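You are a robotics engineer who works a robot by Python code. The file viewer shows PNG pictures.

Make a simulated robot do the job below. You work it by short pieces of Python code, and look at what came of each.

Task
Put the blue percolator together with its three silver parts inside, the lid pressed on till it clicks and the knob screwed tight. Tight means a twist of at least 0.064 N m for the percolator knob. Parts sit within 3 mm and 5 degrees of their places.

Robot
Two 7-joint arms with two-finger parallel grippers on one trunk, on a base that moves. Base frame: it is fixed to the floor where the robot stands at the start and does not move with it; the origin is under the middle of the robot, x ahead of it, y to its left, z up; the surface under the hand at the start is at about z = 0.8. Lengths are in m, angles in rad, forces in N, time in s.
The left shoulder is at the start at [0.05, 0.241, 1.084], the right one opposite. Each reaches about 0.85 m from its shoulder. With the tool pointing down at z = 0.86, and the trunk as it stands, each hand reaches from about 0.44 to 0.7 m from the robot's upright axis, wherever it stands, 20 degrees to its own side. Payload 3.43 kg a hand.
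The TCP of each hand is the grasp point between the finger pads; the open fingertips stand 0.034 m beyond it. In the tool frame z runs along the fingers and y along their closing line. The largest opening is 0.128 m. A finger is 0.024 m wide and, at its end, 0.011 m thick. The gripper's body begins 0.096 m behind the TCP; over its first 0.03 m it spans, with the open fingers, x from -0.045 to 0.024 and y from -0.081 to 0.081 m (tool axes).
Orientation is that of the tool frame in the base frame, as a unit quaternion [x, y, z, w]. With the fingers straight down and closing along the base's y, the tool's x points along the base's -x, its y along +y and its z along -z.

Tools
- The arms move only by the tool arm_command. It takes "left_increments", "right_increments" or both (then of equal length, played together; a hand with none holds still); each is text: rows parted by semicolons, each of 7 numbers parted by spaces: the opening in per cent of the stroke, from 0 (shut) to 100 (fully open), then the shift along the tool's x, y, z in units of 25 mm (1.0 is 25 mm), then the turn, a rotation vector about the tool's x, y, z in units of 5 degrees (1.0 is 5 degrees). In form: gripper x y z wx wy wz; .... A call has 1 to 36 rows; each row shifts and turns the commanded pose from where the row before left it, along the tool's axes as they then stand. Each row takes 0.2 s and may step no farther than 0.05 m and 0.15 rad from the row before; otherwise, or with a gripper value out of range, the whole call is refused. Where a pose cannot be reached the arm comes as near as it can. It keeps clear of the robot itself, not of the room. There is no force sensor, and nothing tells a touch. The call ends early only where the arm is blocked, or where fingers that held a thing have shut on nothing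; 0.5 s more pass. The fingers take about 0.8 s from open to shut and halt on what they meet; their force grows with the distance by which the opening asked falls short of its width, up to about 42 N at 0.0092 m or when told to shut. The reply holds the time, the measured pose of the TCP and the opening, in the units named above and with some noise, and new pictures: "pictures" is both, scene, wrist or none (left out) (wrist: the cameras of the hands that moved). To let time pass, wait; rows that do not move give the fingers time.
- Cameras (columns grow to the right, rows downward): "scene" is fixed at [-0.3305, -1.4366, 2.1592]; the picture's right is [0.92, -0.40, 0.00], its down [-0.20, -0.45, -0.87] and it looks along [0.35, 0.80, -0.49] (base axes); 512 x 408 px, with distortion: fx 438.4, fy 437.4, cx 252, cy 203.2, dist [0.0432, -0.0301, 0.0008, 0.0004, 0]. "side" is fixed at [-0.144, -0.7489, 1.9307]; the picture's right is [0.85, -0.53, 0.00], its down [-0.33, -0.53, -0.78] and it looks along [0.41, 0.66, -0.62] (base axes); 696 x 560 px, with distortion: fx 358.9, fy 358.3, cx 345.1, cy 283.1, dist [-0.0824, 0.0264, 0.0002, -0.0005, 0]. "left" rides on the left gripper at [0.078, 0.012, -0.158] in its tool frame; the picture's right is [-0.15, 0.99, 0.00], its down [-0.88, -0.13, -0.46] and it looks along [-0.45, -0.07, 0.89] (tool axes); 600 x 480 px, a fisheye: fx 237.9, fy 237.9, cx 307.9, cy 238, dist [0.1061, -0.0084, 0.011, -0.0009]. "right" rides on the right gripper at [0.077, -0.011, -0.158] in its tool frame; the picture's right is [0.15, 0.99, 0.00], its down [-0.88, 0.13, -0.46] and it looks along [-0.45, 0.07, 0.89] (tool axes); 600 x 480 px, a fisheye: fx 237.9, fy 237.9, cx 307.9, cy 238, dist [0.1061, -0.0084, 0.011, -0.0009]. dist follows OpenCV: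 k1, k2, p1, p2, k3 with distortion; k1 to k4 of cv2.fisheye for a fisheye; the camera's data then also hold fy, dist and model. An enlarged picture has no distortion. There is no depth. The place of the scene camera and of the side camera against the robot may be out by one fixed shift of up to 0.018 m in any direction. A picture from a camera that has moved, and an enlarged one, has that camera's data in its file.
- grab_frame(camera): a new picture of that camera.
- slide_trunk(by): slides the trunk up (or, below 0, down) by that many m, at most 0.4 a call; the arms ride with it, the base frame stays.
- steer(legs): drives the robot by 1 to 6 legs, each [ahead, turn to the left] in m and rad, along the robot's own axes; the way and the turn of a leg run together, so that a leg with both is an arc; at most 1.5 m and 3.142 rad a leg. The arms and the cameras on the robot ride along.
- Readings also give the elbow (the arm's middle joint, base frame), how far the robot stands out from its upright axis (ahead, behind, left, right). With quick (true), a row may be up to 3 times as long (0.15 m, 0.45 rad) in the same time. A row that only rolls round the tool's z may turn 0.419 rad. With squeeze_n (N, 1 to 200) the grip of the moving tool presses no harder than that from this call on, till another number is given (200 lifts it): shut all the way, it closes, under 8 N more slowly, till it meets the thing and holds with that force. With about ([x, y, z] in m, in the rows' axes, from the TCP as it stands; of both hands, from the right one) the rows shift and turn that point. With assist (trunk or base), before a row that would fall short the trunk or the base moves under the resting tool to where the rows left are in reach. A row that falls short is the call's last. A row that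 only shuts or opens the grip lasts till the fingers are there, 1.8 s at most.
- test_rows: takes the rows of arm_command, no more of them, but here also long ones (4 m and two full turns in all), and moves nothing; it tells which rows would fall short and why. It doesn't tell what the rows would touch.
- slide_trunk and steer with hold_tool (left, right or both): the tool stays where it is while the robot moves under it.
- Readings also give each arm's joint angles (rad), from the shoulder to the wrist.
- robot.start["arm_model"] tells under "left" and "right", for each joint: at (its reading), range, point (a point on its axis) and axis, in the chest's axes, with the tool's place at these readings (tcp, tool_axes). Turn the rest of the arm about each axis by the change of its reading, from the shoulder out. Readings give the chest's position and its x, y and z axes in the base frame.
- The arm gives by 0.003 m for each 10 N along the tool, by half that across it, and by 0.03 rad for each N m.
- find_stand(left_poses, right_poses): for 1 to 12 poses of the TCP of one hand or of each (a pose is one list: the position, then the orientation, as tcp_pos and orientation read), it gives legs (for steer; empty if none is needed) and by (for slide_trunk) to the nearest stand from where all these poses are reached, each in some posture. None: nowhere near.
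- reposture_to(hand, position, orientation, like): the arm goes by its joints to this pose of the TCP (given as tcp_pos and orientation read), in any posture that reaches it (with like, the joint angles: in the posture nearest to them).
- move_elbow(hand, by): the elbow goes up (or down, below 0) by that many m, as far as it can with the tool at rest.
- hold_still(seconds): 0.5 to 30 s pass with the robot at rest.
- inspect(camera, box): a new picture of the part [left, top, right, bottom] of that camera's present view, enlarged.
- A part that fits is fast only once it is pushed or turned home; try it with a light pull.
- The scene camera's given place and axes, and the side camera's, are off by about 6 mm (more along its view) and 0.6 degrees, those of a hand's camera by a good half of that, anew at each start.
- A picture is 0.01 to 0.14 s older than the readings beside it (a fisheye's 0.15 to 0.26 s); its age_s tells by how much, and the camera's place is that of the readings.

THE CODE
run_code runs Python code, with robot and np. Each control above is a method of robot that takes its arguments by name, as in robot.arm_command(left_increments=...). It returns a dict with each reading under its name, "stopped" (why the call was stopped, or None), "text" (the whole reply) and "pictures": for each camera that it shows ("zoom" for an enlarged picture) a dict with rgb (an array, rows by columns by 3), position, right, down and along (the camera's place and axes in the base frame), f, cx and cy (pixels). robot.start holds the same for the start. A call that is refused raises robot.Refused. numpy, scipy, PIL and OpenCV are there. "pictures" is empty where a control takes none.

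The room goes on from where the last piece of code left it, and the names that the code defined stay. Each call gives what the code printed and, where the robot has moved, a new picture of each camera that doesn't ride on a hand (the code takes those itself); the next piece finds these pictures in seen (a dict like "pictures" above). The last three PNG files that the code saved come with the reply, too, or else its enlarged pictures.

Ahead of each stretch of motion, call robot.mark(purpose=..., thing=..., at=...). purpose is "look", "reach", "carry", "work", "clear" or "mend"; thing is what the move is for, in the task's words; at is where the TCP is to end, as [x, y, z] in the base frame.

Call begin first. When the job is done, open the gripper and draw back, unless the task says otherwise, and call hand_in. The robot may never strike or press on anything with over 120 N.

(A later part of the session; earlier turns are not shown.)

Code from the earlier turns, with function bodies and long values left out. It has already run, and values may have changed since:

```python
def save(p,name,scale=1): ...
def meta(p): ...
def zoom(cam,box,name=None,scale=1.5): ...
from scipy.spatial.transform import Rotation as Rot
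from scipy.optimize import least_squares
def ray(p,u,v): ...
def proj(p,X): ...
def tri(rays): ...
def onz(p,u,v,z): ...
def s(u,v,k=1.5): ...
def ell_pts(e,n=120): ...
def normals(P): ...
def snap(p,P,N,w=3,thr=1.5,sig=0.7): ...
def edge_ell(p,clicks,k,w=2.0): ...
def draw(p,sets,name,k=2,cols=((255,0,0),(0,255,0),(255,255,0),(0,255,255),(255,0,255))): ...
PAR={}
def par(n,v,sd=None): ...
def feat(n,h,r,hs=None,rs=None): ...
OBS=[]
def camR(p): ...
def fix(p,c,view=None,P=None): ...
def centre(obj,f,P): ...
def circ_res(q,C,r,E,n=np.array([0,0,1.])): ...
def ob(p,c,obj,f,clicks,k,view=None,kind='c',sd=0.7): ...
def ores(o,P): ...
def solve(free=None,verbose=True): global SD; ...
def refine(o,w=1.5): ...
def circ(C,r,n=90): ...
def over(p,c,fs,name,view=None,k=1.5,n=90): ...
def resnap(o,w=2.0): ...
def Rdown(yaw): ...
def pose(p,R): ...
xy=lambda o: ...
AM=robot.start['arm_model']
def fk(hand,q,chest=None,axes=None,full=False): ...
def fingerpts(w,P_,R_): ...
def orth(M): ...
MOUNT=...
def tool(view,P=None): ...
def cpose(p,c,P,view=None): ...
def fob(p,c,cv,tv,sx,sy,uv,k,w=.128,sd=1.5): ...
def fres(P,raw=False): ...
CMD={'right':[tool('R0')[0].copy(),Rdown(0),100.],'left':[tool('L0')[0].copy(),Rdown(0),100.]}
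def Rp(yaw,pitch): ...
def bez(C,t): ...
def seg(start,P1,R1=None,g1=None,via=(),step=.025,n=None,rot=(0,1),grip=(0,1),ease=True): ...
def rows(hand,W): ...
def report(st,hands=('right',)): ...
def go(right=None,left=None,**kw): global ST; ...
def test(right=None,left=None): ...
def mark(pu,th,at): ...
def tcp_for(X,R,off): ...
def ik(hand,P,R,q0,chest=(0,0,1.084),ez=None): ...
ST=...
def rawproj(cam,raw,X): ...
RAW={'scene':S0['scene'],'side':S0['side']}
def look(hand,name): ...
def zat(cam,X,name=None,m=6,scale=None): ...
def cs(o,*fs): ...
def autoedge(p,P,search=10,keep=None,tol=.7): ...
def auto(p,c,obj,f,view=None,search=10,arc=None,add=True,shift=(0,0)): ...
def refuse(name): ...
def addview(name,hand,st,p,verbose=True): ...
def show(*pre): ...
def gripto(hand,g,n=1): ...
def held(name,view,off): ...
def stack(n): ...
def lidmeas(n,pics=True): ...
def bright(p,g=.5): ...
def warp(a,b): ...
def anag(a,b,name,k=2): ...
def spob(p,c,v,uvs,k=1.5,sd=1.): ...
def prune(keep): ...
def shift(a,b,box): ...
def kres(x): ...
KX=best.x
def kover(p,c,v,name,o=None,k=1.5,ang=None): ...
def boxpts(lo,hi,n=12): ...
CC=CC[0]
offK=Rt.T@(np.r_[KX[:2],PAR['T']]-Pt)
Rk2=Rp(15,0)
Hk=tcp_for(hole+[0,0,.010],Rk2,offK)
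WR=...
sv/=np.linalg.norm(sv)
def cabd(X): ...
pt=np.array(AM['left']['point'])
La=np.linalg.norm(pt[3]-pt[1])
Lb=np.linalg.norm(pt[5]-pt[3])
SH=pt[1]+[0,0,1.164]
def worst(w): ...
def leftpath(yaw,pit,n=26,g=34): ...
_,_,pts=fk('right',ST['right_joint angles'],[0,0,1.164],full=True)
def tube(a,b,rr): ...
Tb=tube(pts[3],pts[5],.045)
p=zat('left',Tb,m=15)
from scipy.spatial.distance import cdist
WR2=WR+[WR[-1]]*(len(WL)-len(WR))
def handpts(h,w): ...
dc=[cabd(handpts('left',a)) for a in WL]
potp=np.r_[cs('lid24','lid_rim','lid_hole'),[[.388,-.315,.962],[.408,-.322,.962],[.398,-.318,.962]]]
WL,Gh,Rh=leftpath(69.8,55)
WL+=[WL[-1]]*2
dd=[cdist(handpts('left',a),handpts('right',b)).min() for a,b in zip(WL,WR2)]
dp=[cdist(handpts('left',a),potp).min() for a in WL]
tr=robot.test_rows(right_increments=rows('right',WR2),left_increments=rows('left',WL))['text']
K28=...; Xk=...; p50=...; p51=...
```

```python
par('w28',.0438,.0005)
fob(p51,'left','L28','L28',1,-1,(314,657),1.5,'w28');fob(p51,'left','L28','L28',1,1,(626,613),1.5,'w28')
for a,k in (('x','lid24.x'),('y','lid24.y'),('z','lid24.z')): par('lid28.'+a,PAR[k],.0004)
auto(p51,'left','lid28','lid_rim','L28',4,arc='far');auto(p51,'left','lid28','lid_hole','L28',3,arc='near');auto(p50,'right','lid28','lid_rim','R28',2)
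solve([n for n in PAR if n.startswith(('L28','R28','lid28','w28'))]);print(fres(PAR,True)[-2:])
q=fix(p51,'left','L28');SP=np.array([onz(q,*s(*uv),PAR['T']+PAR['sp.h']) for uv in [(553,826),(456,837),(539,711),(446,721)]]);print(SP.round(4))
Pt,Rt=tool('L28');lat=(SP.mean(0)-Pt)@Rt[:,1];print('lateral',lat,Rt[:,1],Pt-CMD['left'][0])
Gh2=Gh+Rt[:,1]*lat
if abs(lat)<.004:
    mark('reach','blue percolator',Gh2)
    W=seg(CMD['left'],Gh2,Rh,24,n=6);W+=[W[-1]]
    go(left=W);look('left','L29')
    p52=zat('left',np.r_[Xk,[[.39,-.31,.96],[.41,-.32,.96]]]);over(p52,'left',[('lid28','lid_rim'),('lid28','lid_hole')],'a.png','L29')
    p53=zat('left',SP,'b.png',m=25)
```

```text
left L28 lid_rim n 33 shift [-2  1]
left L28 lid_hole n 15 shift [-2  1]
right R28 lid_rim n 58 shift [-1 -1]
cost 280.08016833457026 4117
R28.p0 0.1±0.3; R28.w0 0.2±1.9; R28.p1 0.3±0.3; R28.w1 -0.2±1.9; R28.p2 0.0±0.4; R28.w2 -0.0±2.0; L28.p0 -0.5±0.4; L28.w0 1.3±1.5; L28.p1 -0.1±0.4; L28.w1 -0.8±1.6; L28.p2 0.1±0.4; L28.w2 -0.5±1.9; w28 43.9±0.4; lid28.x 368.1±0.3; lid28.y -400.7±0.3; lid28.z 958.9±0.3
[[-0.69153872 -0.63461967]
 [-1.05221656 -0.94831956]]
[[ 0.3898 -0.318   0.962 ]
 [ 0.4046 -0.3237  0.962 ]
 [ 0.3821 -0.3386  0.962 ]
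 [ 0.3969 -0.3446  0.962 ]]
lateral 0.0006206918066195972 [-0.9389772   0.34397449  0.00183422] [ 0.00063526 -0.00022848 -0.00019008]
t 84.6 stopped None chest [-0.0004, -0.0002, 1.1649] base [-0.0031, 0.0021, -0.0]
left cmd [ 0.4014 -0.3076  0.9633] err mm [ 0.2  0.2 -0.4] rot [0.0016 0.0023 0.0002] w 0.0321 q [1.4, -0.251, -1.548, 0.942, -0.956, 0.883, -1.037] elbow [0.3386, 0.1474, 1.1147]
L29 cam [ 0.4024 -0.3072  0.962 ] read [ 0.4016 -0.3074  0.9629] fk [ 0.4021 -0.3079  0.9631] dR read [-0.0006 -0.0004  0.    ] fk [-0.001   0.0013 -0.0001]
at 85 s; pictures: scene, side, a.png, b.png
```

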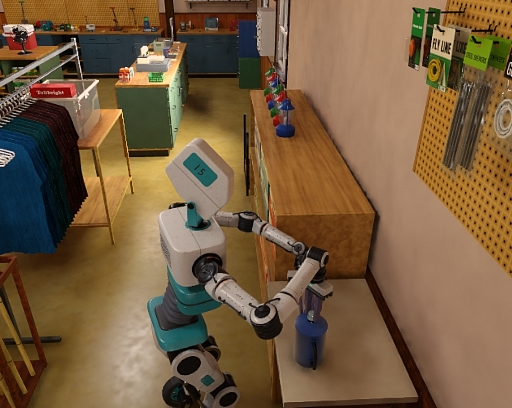

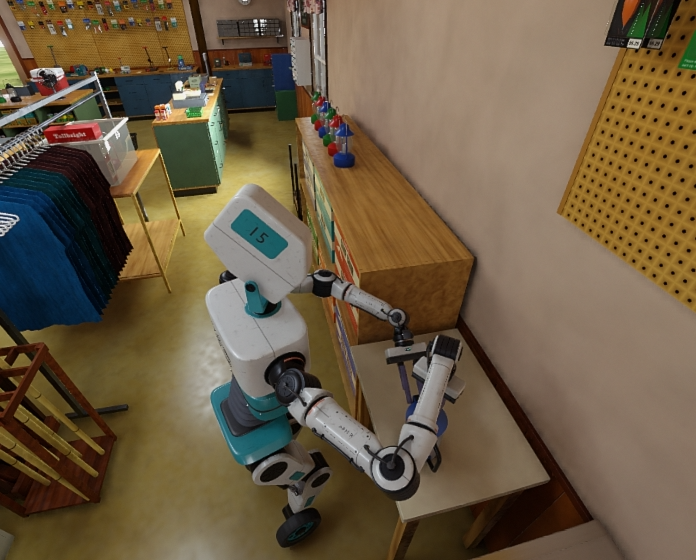

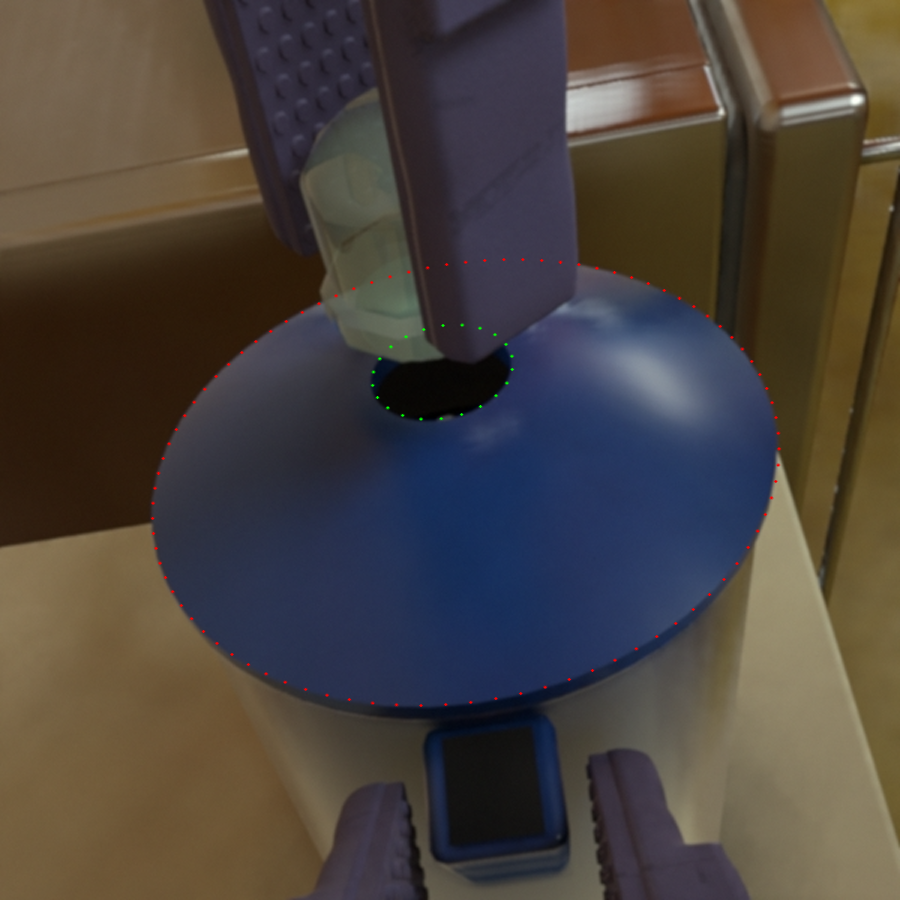

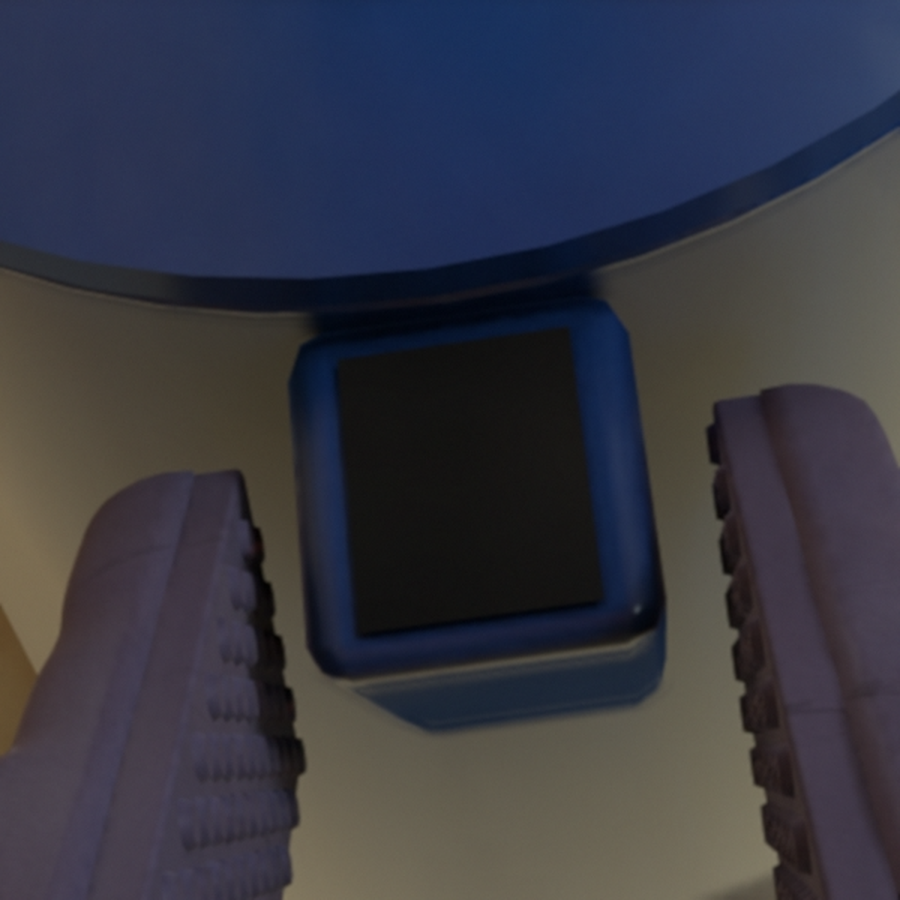

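```python
go(left=gripto('left',0,2),squeeze_n=20)
look('left','L30');look('right','R30');print(ST['right_grip_width'])
XK=np.r_[Xk,[[.39,-.31,.96],[.41,-.32,.96]]]
p54=zat('left',XK);over(p54,'left',[('lid28','lid_rim'),('lid28','lid_hole')],'a.png','L30')
p55=zat('right',XK)
p56=zat('right',np.r_[circ(K28+[0,0,.025],.018),circ(K28,.018)],'b.png')
p57=zat('scene',Xk,m=2);over(p57,'scene',[('lid28','lid_rim'),('lid28','lid_hole')],'c.png',k=2)
```

```text
t 86.0 stopped None chest [-0.0004, -0.0002, 1.1649] base [-0.0031, 0.0021, -0.0]
left cmd [ 0.4014 -0.3076  0.9633] err mm [0.5 0.1 0. ] rot [ 0.0031  0.0001 -0.0003] w 0.0236 q [1.401, -0.251, -1.548, 0.942, -0.958, 0.881, -1.037] elbow [0.3386, 0.1474, 1.1147]
L30 cam [ 0.4027 -0.3072  0.9623] read [ 0.4019 -0.3075  0.9633] fk [ 0.4028 -0.3081  0.9634] dR read [ 0.0009 -0.0014 -0.0014] fk [-0.0016 -0.0009  0.0003]
R30 cam [ 0.368  -0.4016  1.0402] read [ 0.3687 -0.4016  1.0384] fk [ 0.3682 -0.4017  1.0396] dR read [-0.0007 -0.0001 -0.0004] fk [-0.0006  0.0005  0.0003]
0.032
at 86 s; pictures: scene, side, a.png, b.png, c.png
```

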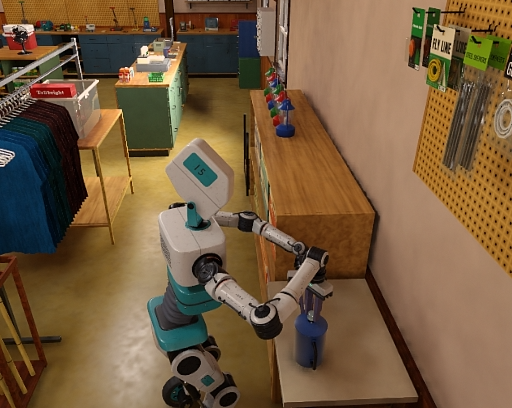

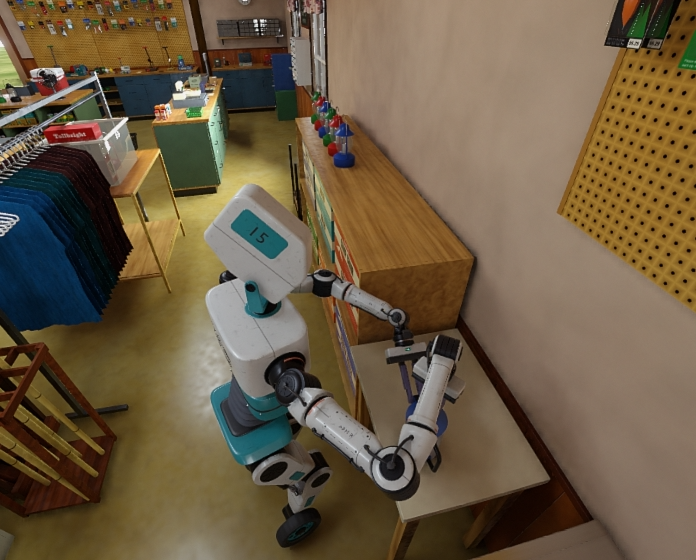

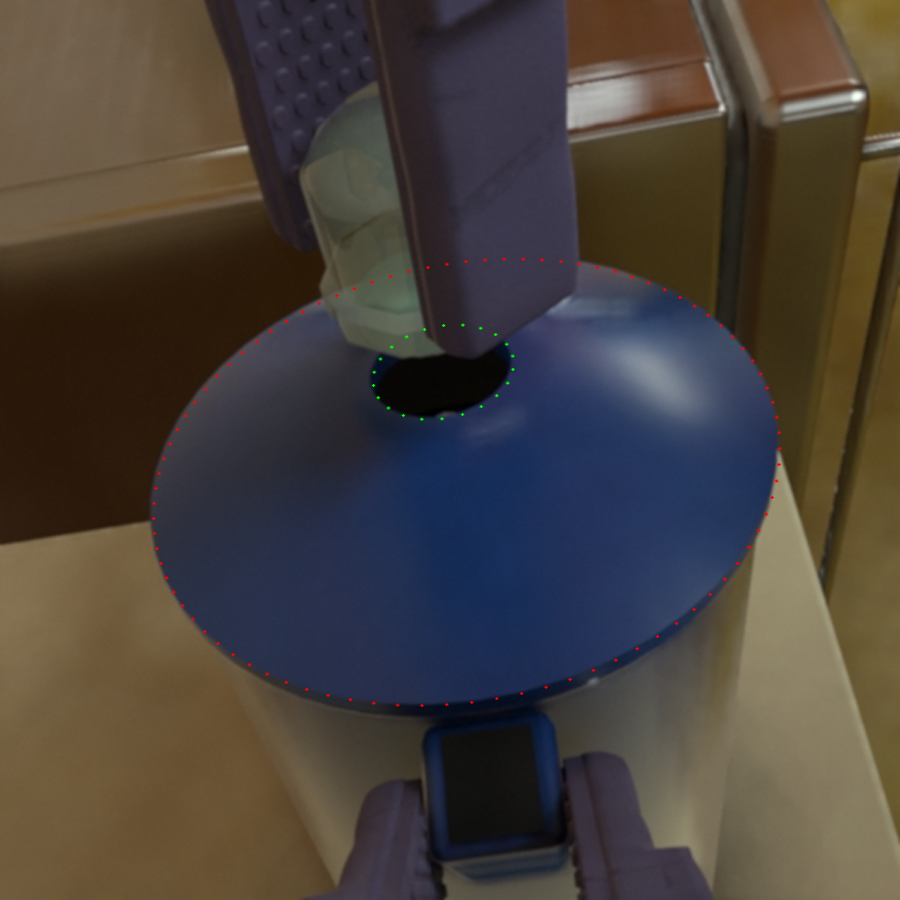

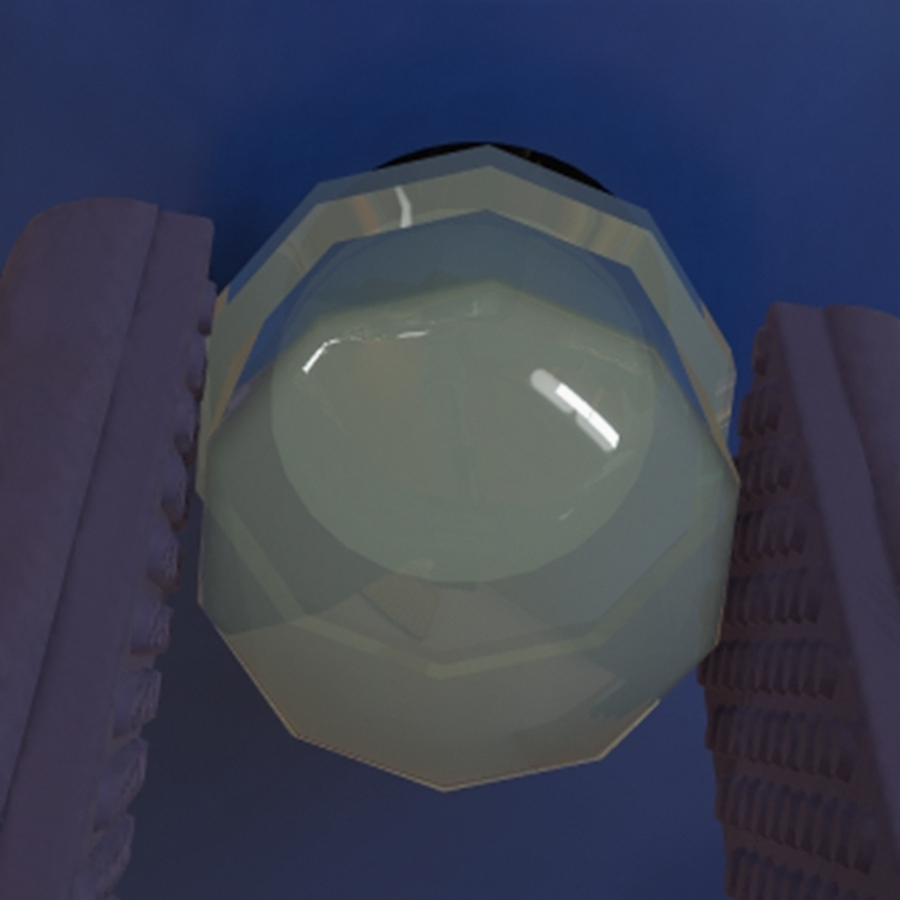

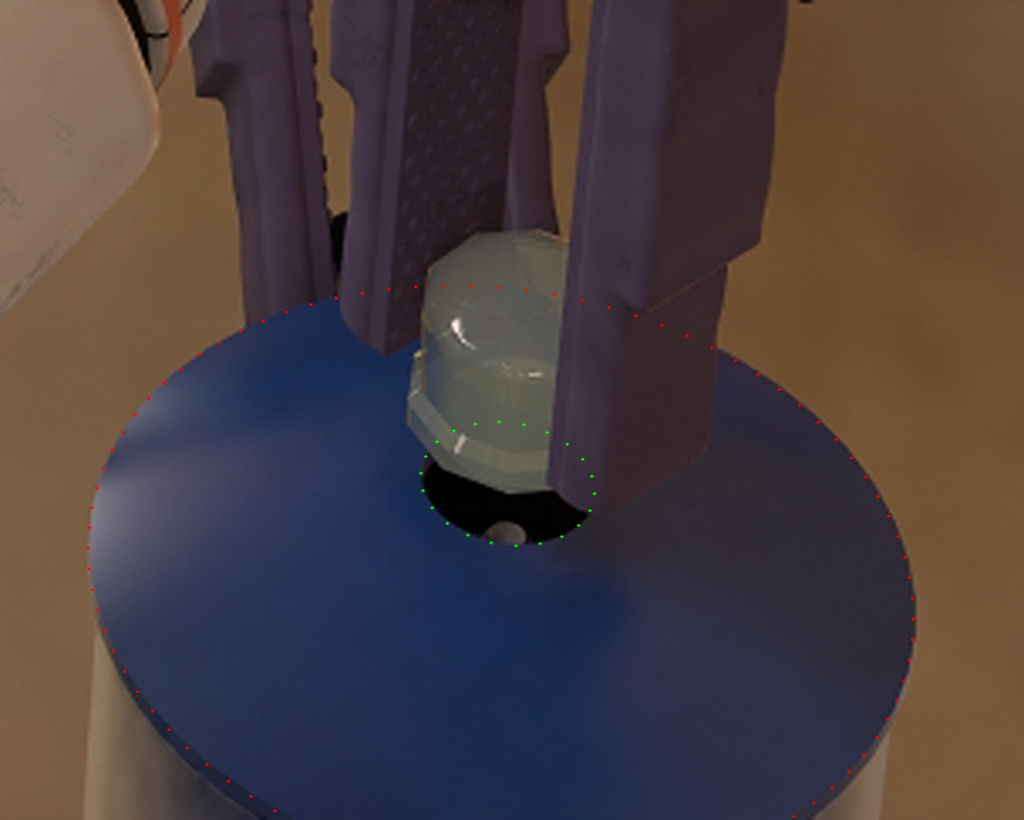

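```python
for a in 'xyz': par('lid30.'+a,PAR['lid28.'+a],.0006 if a!='z' else .0002)
auto(p54,'left','lid30','lid_rim','L30',4,arc='far');auto(p54,'left','lid30','lid_hole','L30',3,arc='near');auto(p55,'right','lid30','lid_rim','R30',3);auto(p57,'scene','lid30','lid_rim',None,2,arc='far');auto(p57,'scene','lid30','lid_hole',None,2,arc='near')
solve([n for n in PAR if n.startswith(('L30','R30','lid30'))])
def kfit(KO,x0):
    def f(x):
        out=[]
        for p,c,v,ff,uvs,k,sd in KO:
            h,rr=KX[3:5] if ff=='top' else KX[5:7];t=x[3]+np.arange(10)*np.pi/5
            U=proj(fix(p,c,v),np.c_[x[0]+rr*np.cos(t),x[1]+rr*np.sin(t),np.full(10,x[2]+h)])
            for uv in uvs:
                D=U-s(*uv,k);out.append(D[np.argmin((D**2).sum(1))]/sd)
        return np.ravel(out)
    b=min((least_squares(f,[*x0,a],x_scale=[1e-3,1e-3,1e-3,.05],loss='soft_l1') for a in np.linspace(0,.6,6)),key=lambda z:z.cost)
    print('rms',np.sqrt(np.mean(b.fun**2)).round(2),b.fun.round(1));return b.x
kx=kfit([(p56,'right','R30','flo',[(490,144),(644,210),(731,351),(320,182)],1.5,2),(p56,'right','R30','top',[(445,791),(603,760),(719,644),(739,480),(297,738),(199,603),(490,281)],1.5,3),
(p57,'scene',None,'flo',[(512,492),(447,472),(407,424)],2,1),(p54,'left','L30','flo',[(400,358),(346,340)],1.5,1)],K28)
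hole=centre('lid30','lid_hole',PAR);Pt,Rt=tool('R30');offK2=Rt.T@(kx[:3]-Pt)
print('knob-hole',(kx[:3]-hole)*1e3,'in tool',offK2*1e3,'tcp-cmd',(Pt-CMD['right'][0])*1e3)
kover(p56,'right','R30','a.png',kx[:3],1.5,kx[3]);kover(p54,'left','L30','b.png',kx[:3],1.5,kx[3])
```

```text
left L30 lid_rim n 31 shift [-2 -2]
left L30 lid_hole n 14 shift [-2 -2]
right R30 lid_rim n 58 shift [-1 -1]
scene None lid_rim n 32 shift [ 1 -1]
scene None lid_hole n 13 shift [ 0 -1]
cost 283.1768422146365 4264
L30.p0 -0.1±0.2; L30.w0 1.1±1.5; L30.p1 0.1±0.3; L30.w1 -0.5±1.5; L30.p2 -0.5±0.3; L30.w2 -0.1±1.9; R30.p0 0.4±0.2; R30.w0 0.3±1.9; R30.p1 0.4±0.2; R30.w1 -0.5±1.9; R30.p2 0.2±0.3; R30.w2 -0.0±2.0; lid30.x 368.4±0.1; lid30.y -400.6±0.2; lid30.z 959.1±0.2
rms 1.17 [-0.8  0.9  0.9  0.3 -0.  -0.6 -0.2  1.1 -0.6 -0.2  0.2 -0.8 -0.5 -0.2
 -0.5  1.7 -1.9 -1.  -0.6  0.3 -0.6  0.7 -1.6  0.9 -2.1 -1.8 -0.3 -0.8
  2.2 -0.5  2.2  2.8]
knob-hole [ 0.16648612 -0.65350376 10.24425397] in tool [2.85062122e-02 6.22669408e-02 4.26867560e+01] tcp-cmd [ 0.83600828 -0.55271021  0.66609275]
at 86 s; pictures: a.png, b.png
```

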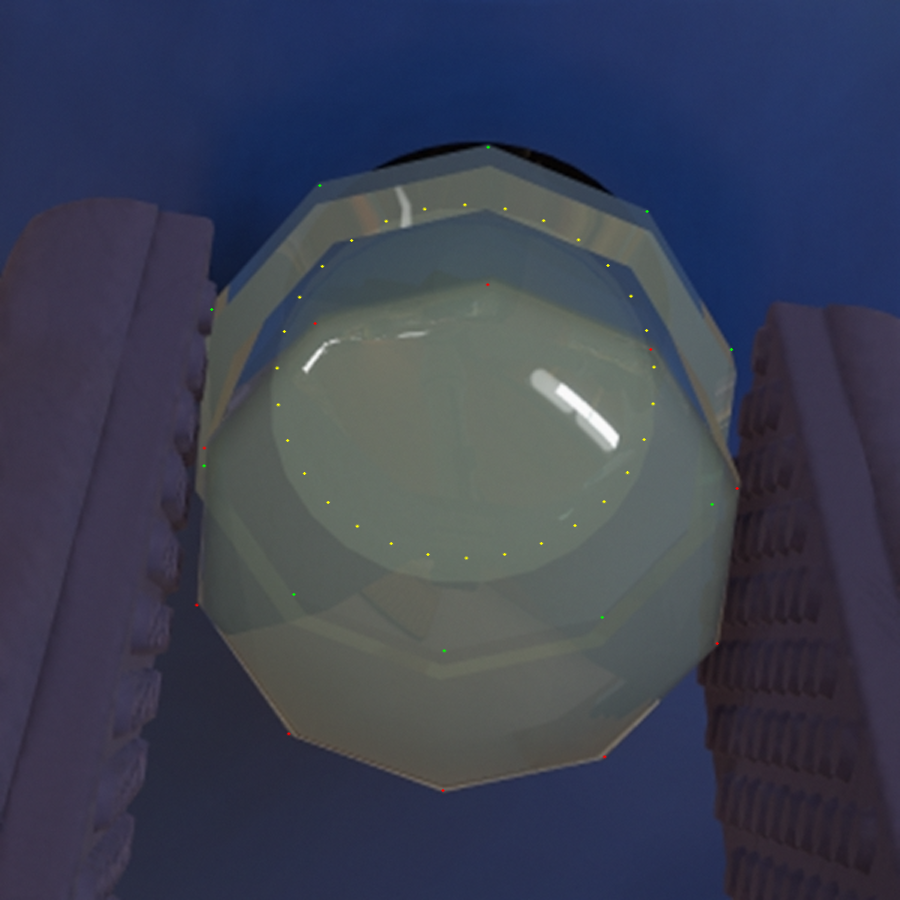

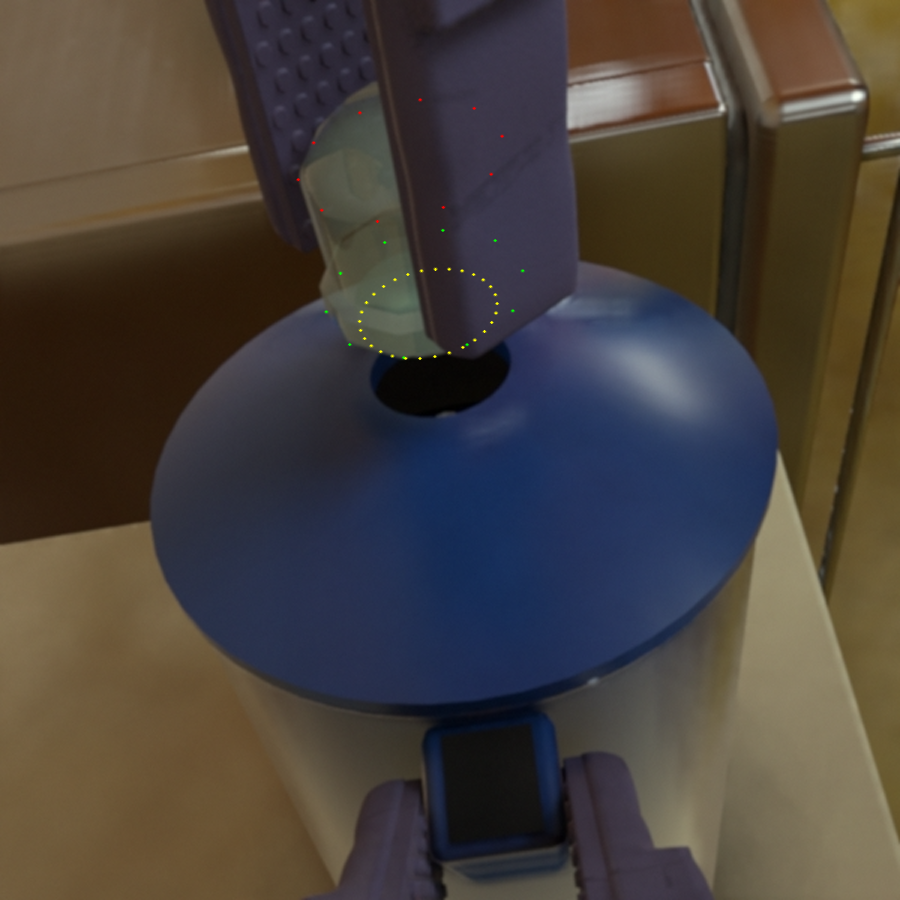

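```python
d=hole-kx[:3];Pk=CMD['right'][0]+d;mark('carry','knob',Pk-[0,0,.002])
go([[Pk+[0,0,z],Rk2,0] for z in (.007,.0035,.001,-.0007,-.002,-.002,-.002)])
def kview(n,est=None):
    global kp
    look('left',f'L{n}');look('right',f'R{n}')
    a=zat('left',XK);b=zat('right',XK);c=zat('scene',Xk,m=2)
    for k in 'xyz': par(f'lid{n}.'+k,PAR['lid30.'+k],.001 if k!='z' else .0002)
    o=f'lid{n}';n0=len(OBS)
    auto(a,'left',o,'lid_rim',f'L{n}',5,arc='far');auto(b,'right',o,'lid_rim',f'R{n}',8);auto(c,'scene',o,'lid_rim',None,4,arc='far')
    solve([k for k in PAR if k.startswith((f'L{n}.',f'R{n}.',o+'.'))],verbose=False)
    Pt,Rt=tool(f'R{n}');K=Pt+Rt@offK2;h=centre(o,'lid_hole',PAR)
    print('hole',h.round(4),'knob(by tool)-hole',((K-h)*1e3).round(2),'tcp-cmd',((Pt-CMD['right'][0])*1e3).round(2),'grips',ST['right_grip_width'],ST['left_grip_width'])
    ang=kx[3]+Rot.from_matrix(Rt@tool('R30')[1].T).as_rotvec()[2]
    Z=np.r_[circ(K+[0,0,.03],.022),circ(K,.022)]
    kp=[zat('right',Z),zat('left',Z),c,a,b]
    kover(kp[0],'right',f'R{n}','a.png',K,1.5,ang);kover(kp[1],'left',f'L{n}','b.png',K,1.5,ang);kover(c,'scene',None,'c.png',K,2,ang)
    KP[n]=kp
KP={}
kview(31)
```

```text
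t 87.5 stopped None chest [-0.0006, -0.0001, 1.165] base [-0.0031, 0.0021, -0.0]
right cmd [ 0.3677 -0.4     1.0267] err mm [ 1.  -1.   1.9] rot [-0.002  -0.0003  0.0011] w 0.032 q [2.208, 1.4, -1.936, 1.972, -1.372, 1.773, -2.831] elbow [0.1112, -0.543, 1.2056]
L31 cam [ 0.4026 -0.3073  0.9623] read [ 0.4018 -0.3075  0.9633] fk [ 0.403  -0.3077  0.9632] dR read [ 0.0008 -0.0013 -0.0011] fk [-0.0003 -0.0002  0.0002]
R31 cam [ 0.3682 -0.4006  1.0306] read [ 0.3687 -0.401   1.0286] fk [ 0.3684 -0.4015  1.0294] dR read [-0.0023  0.0012 -0.0002] fk [-0.0019  0.0011 -0.0012]
left L31 lid_rim n 32 shift [ 0 -2]
right R31 lid_rim n 59 shift [-3 -1]
scene None lid_rim n 35 shift [0 0]
hole [ 0.3682 -0.4007  0.9868] knob(by tool)-hole [ 0.05  0.1  -0.05] tcp-cmd [ 0.58 -0.55  2.69] grips 0.032 0.0236
at 88 s; pictures: scene, side, a.png, b.png, c.png
```

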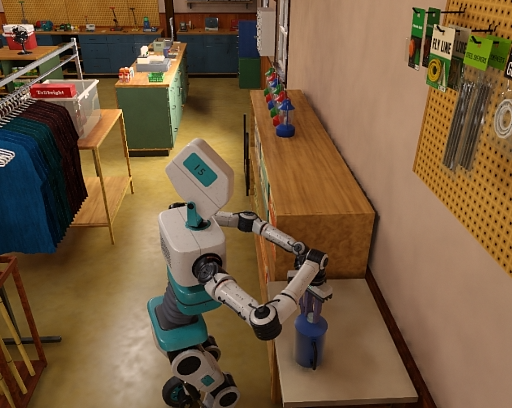

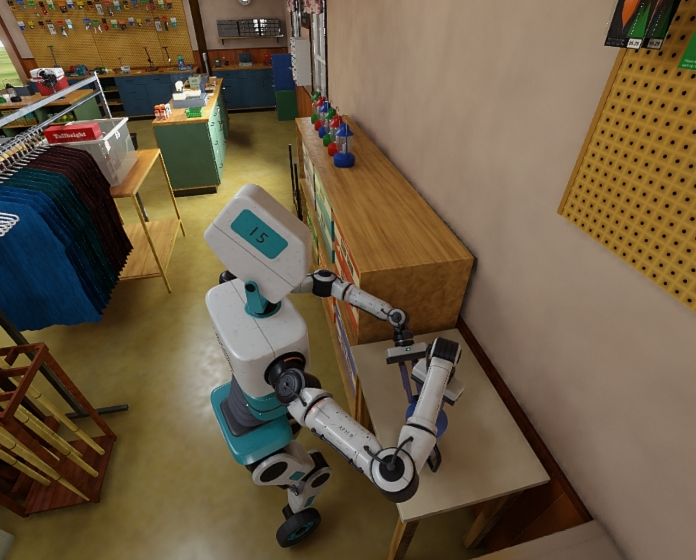

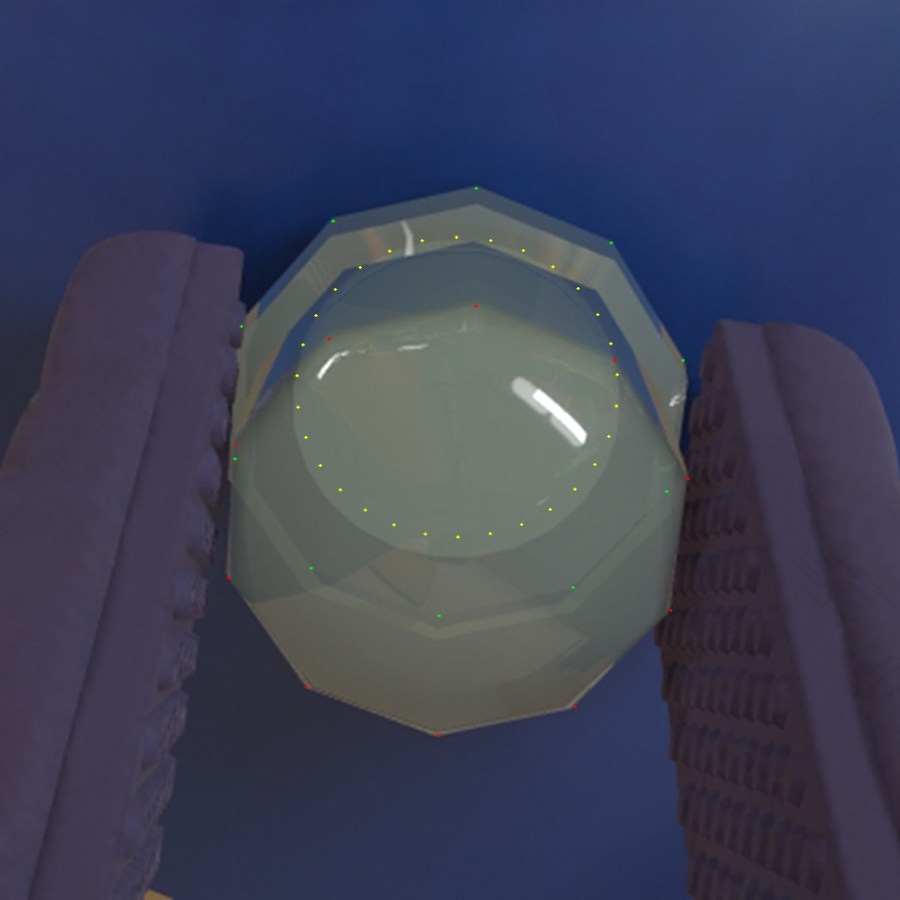

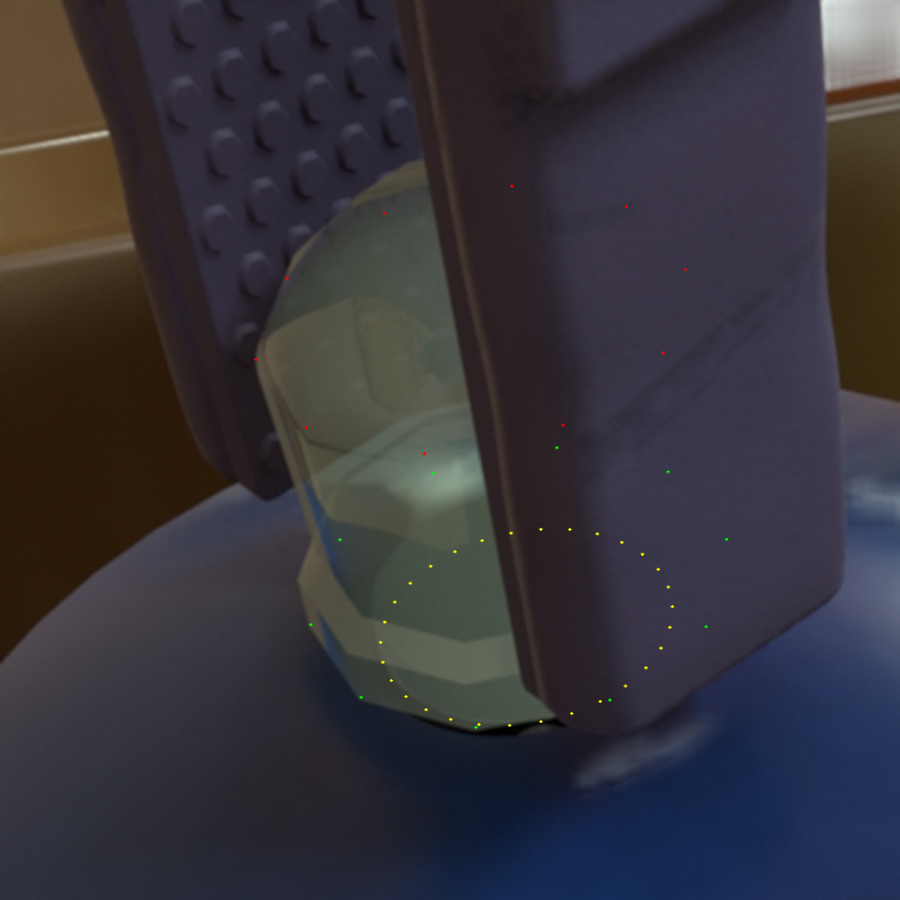

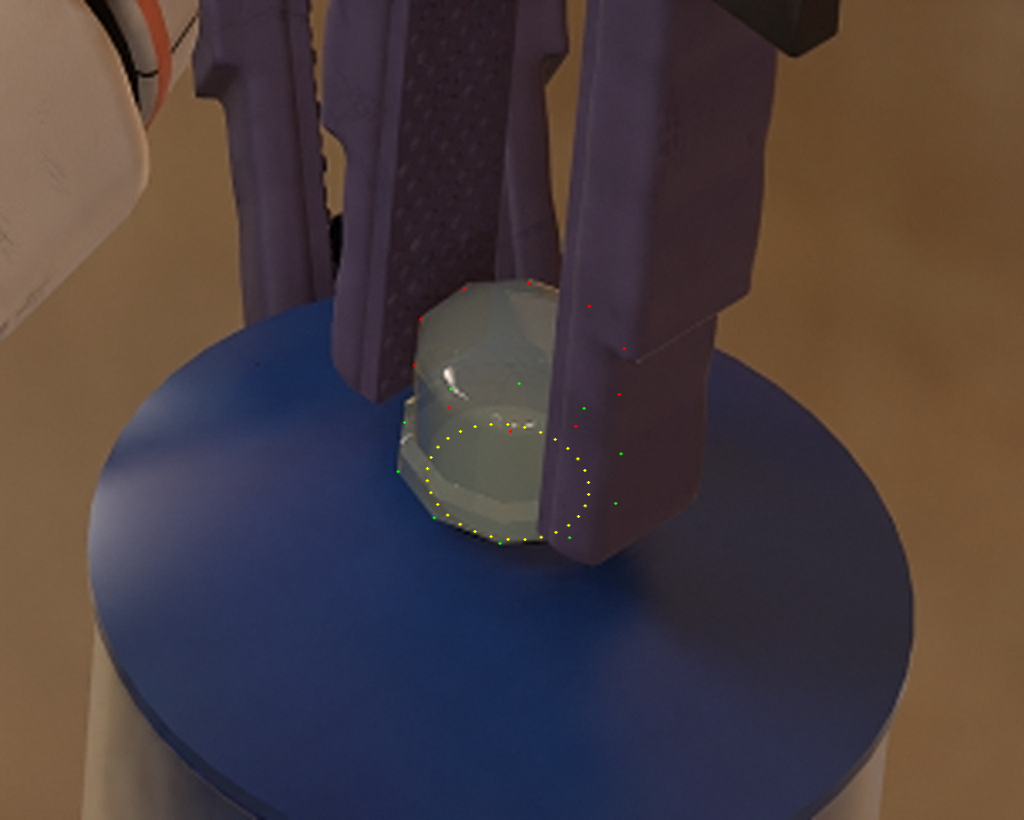

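```python
YAW=15.
def turn(deg,dz,per=12.,still=2,g=0):
    global YAW
    n=int(np.ceil(abs(deg)/per));P0=CMD['right'][0];W=[]
    for i in range(1,n+1):
        u=i/n;u=.5*u+.5*(3*u*u-2*u**3);W.append([P0+[0,0,dz*u],Rp(YAW-deg*u,0),g])
    W+=[W[-1]]*still
    tr=robot.test_rows(right_increments=rows('right',W))['text'];print(tr)
    if 'every row' in tr: go(W);YAW-=deg
mark('work','knob',Pk-[0,0,.004])
turn(170,-.0013);kview(32)
```

```text
every row is in reach
t 91.0 stopped None chest [-0.001, -0.0004, 1.1644] base [-0.0031, 0.0021, -0.0]
right cmd [ 0.3677 -0.4     1.0254] err mm [ 0.9 -1.6  2.7] rot [-0.0039 -0.0009  0.0032] w 0.032 q [2.307, 1.391, -2.049, 1.972, -1.361, 1.752, 0.131] elbow [0.1113, -0.5408, 1.2089]
L32 cam [ 0.402  -0.3065  0.9621] read [ 0.4017 -0.3074  0.9633] fk [ 0.4027 -0.3079  0.9636] dR read [-0.0004 -0.0005 -0.002 ] fk [-0.0018  0.0019 -0.0005]
R32 cam [ 0.3687 -0.3998  1.0283] read [ 0.3686 -0.4016  1.0281] fk [ 0.3687 -0.4012  1.0283] dR read [-0.001  -0.0013 -0.0015] fk [ 0.0008 -0.0004 -0.003 ]
left L32 lid_rim n 30 shift [ 0 -3]
right R32 lid_rim n 59 shift [2 0]
scene None lid_rim n 34 shift [-1  0]
hole [ 0.3682 -0.4006  0.9868] knob(by tool)-hole [-0.02 -0.19 -1.36] tcp-cmd [ 0.47 -0.61  2.7 ] grips 0.032 0.0236
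at 91 s; pictures: scene, side, a.png, b.png, c.png
```

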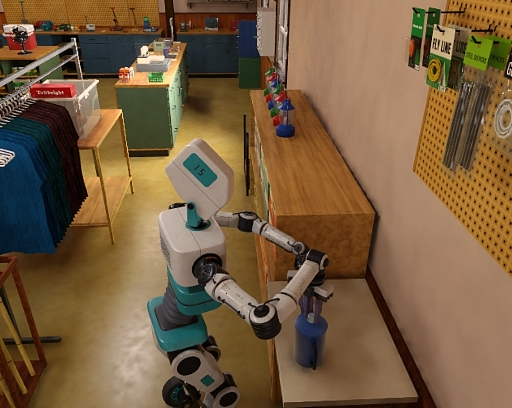

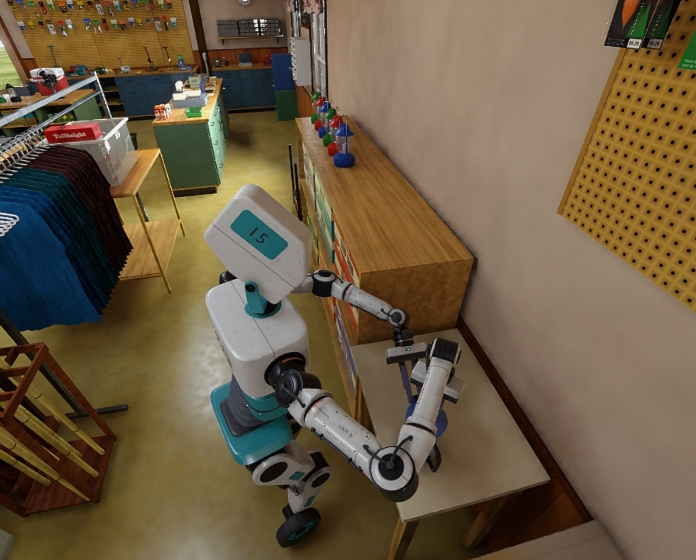

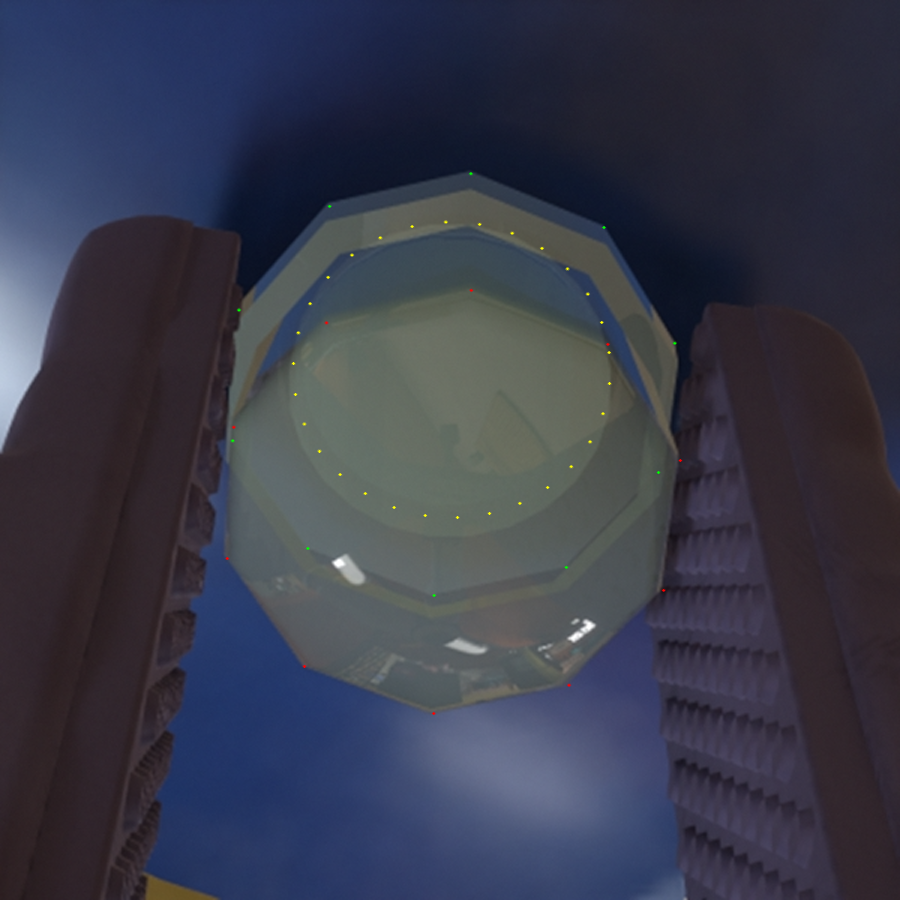

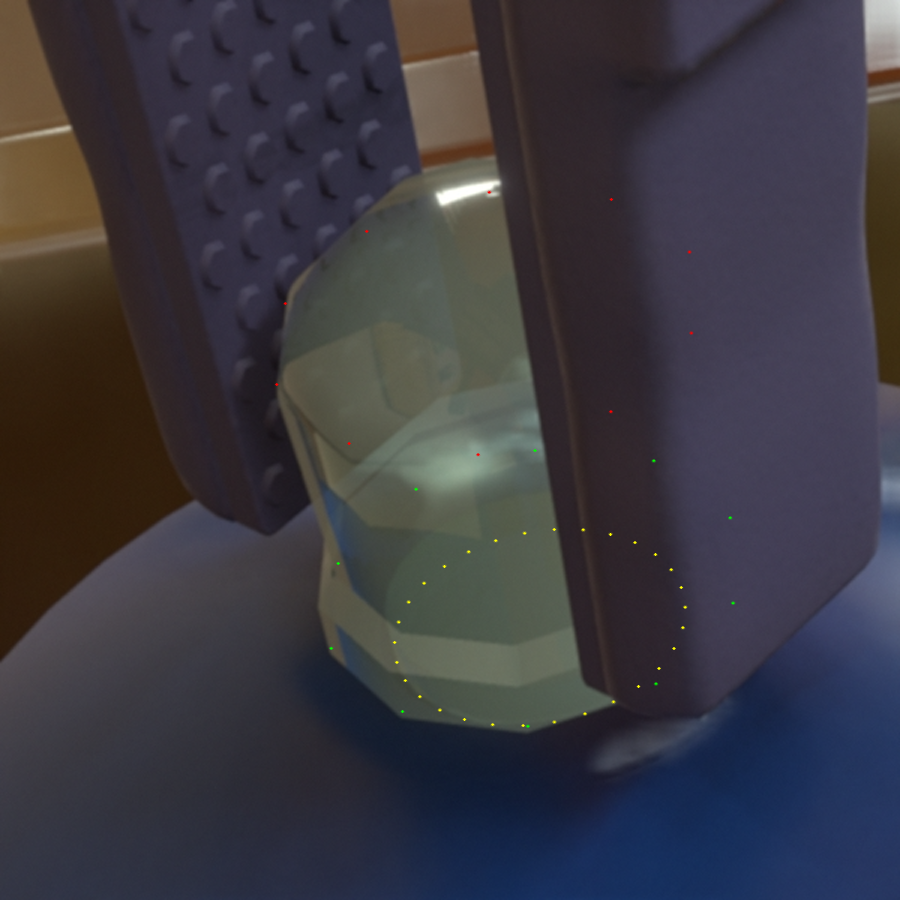

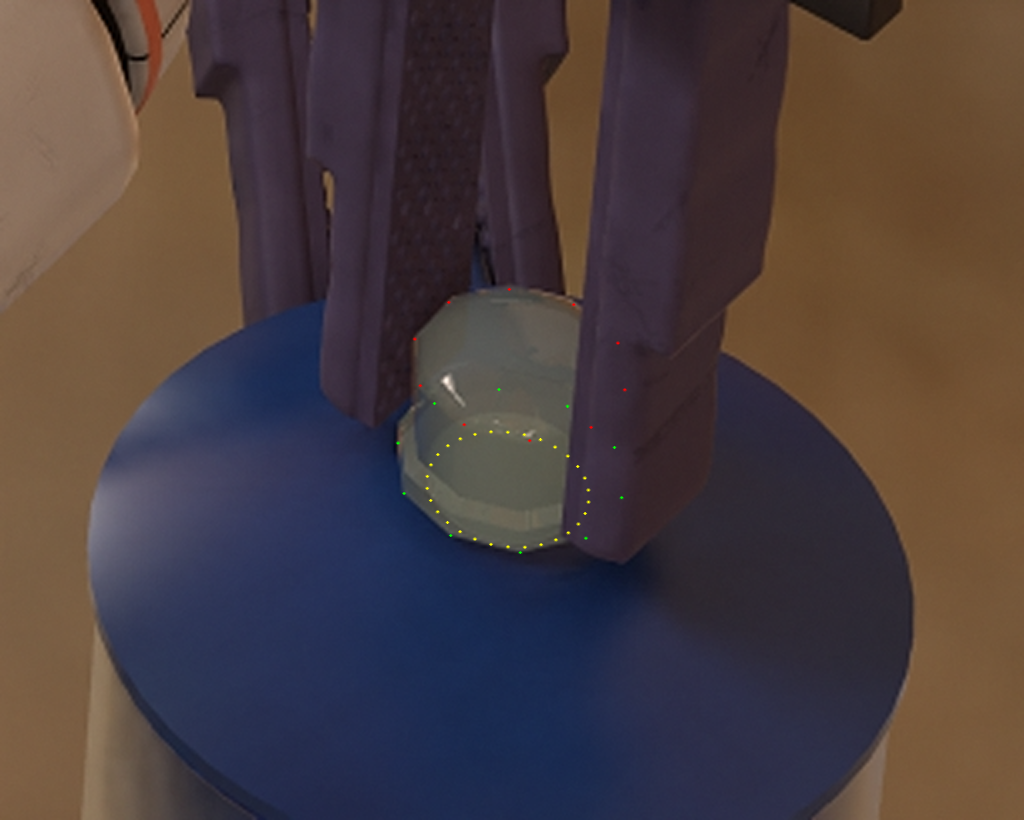

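```python
turn(156,-.0008);kview(33)
```

```text
every row is in reach
t 94.1 stopped None chest [0.0006, 0.0003, 1.1652] base [-0.0031, 0.0021, -0.0]
right cmd [ 0.3677 -0.4     1.0246] err mm [ 1.1 -1.5  1.2] rot [-0.0018 -0.0008  0.005 ] w 0.032 q [2.271, 1.398, -2.016, 1.976, -1.37, 1.752, 2.852] elbow [0.1077, -0.5435, 1.204]
L33 cam [ 0.4019 -0.3065  0.9621] read [ 0.4017 -0.3074  0.9633] fk [ 0.4026 -0.3078  0.9624] dR read [-0.0004 -0.0004 -0.0021] fk [-0.001   0.0006 -0.0007]
R33 cam [ 0.3682 -0.4011  1.0275] read [ 0.3688 -0.4015  1.0258] fk [ 0.3684 -0.4014  1.0263] dR read [-0.0031  0.0009 -0.0018] fk [-0.0028  0.0008 -0.0027]
left L33 lid_rim n 28 shift [1 0]
right R33 lid_rim n 56 shift [-2 -4]
scene None lid_rim n 35 shift [-1  0]
hole [ 0.3682 -0.4006  0.9867] knob(by tool)-hole [-0.02  0.13 -2.76] tcp-cmd [ 0.54 -0.43  2.03] grips 0.032 0.0236
at 94 s; pictures: scene, side, a.png, b.png, c.png
```

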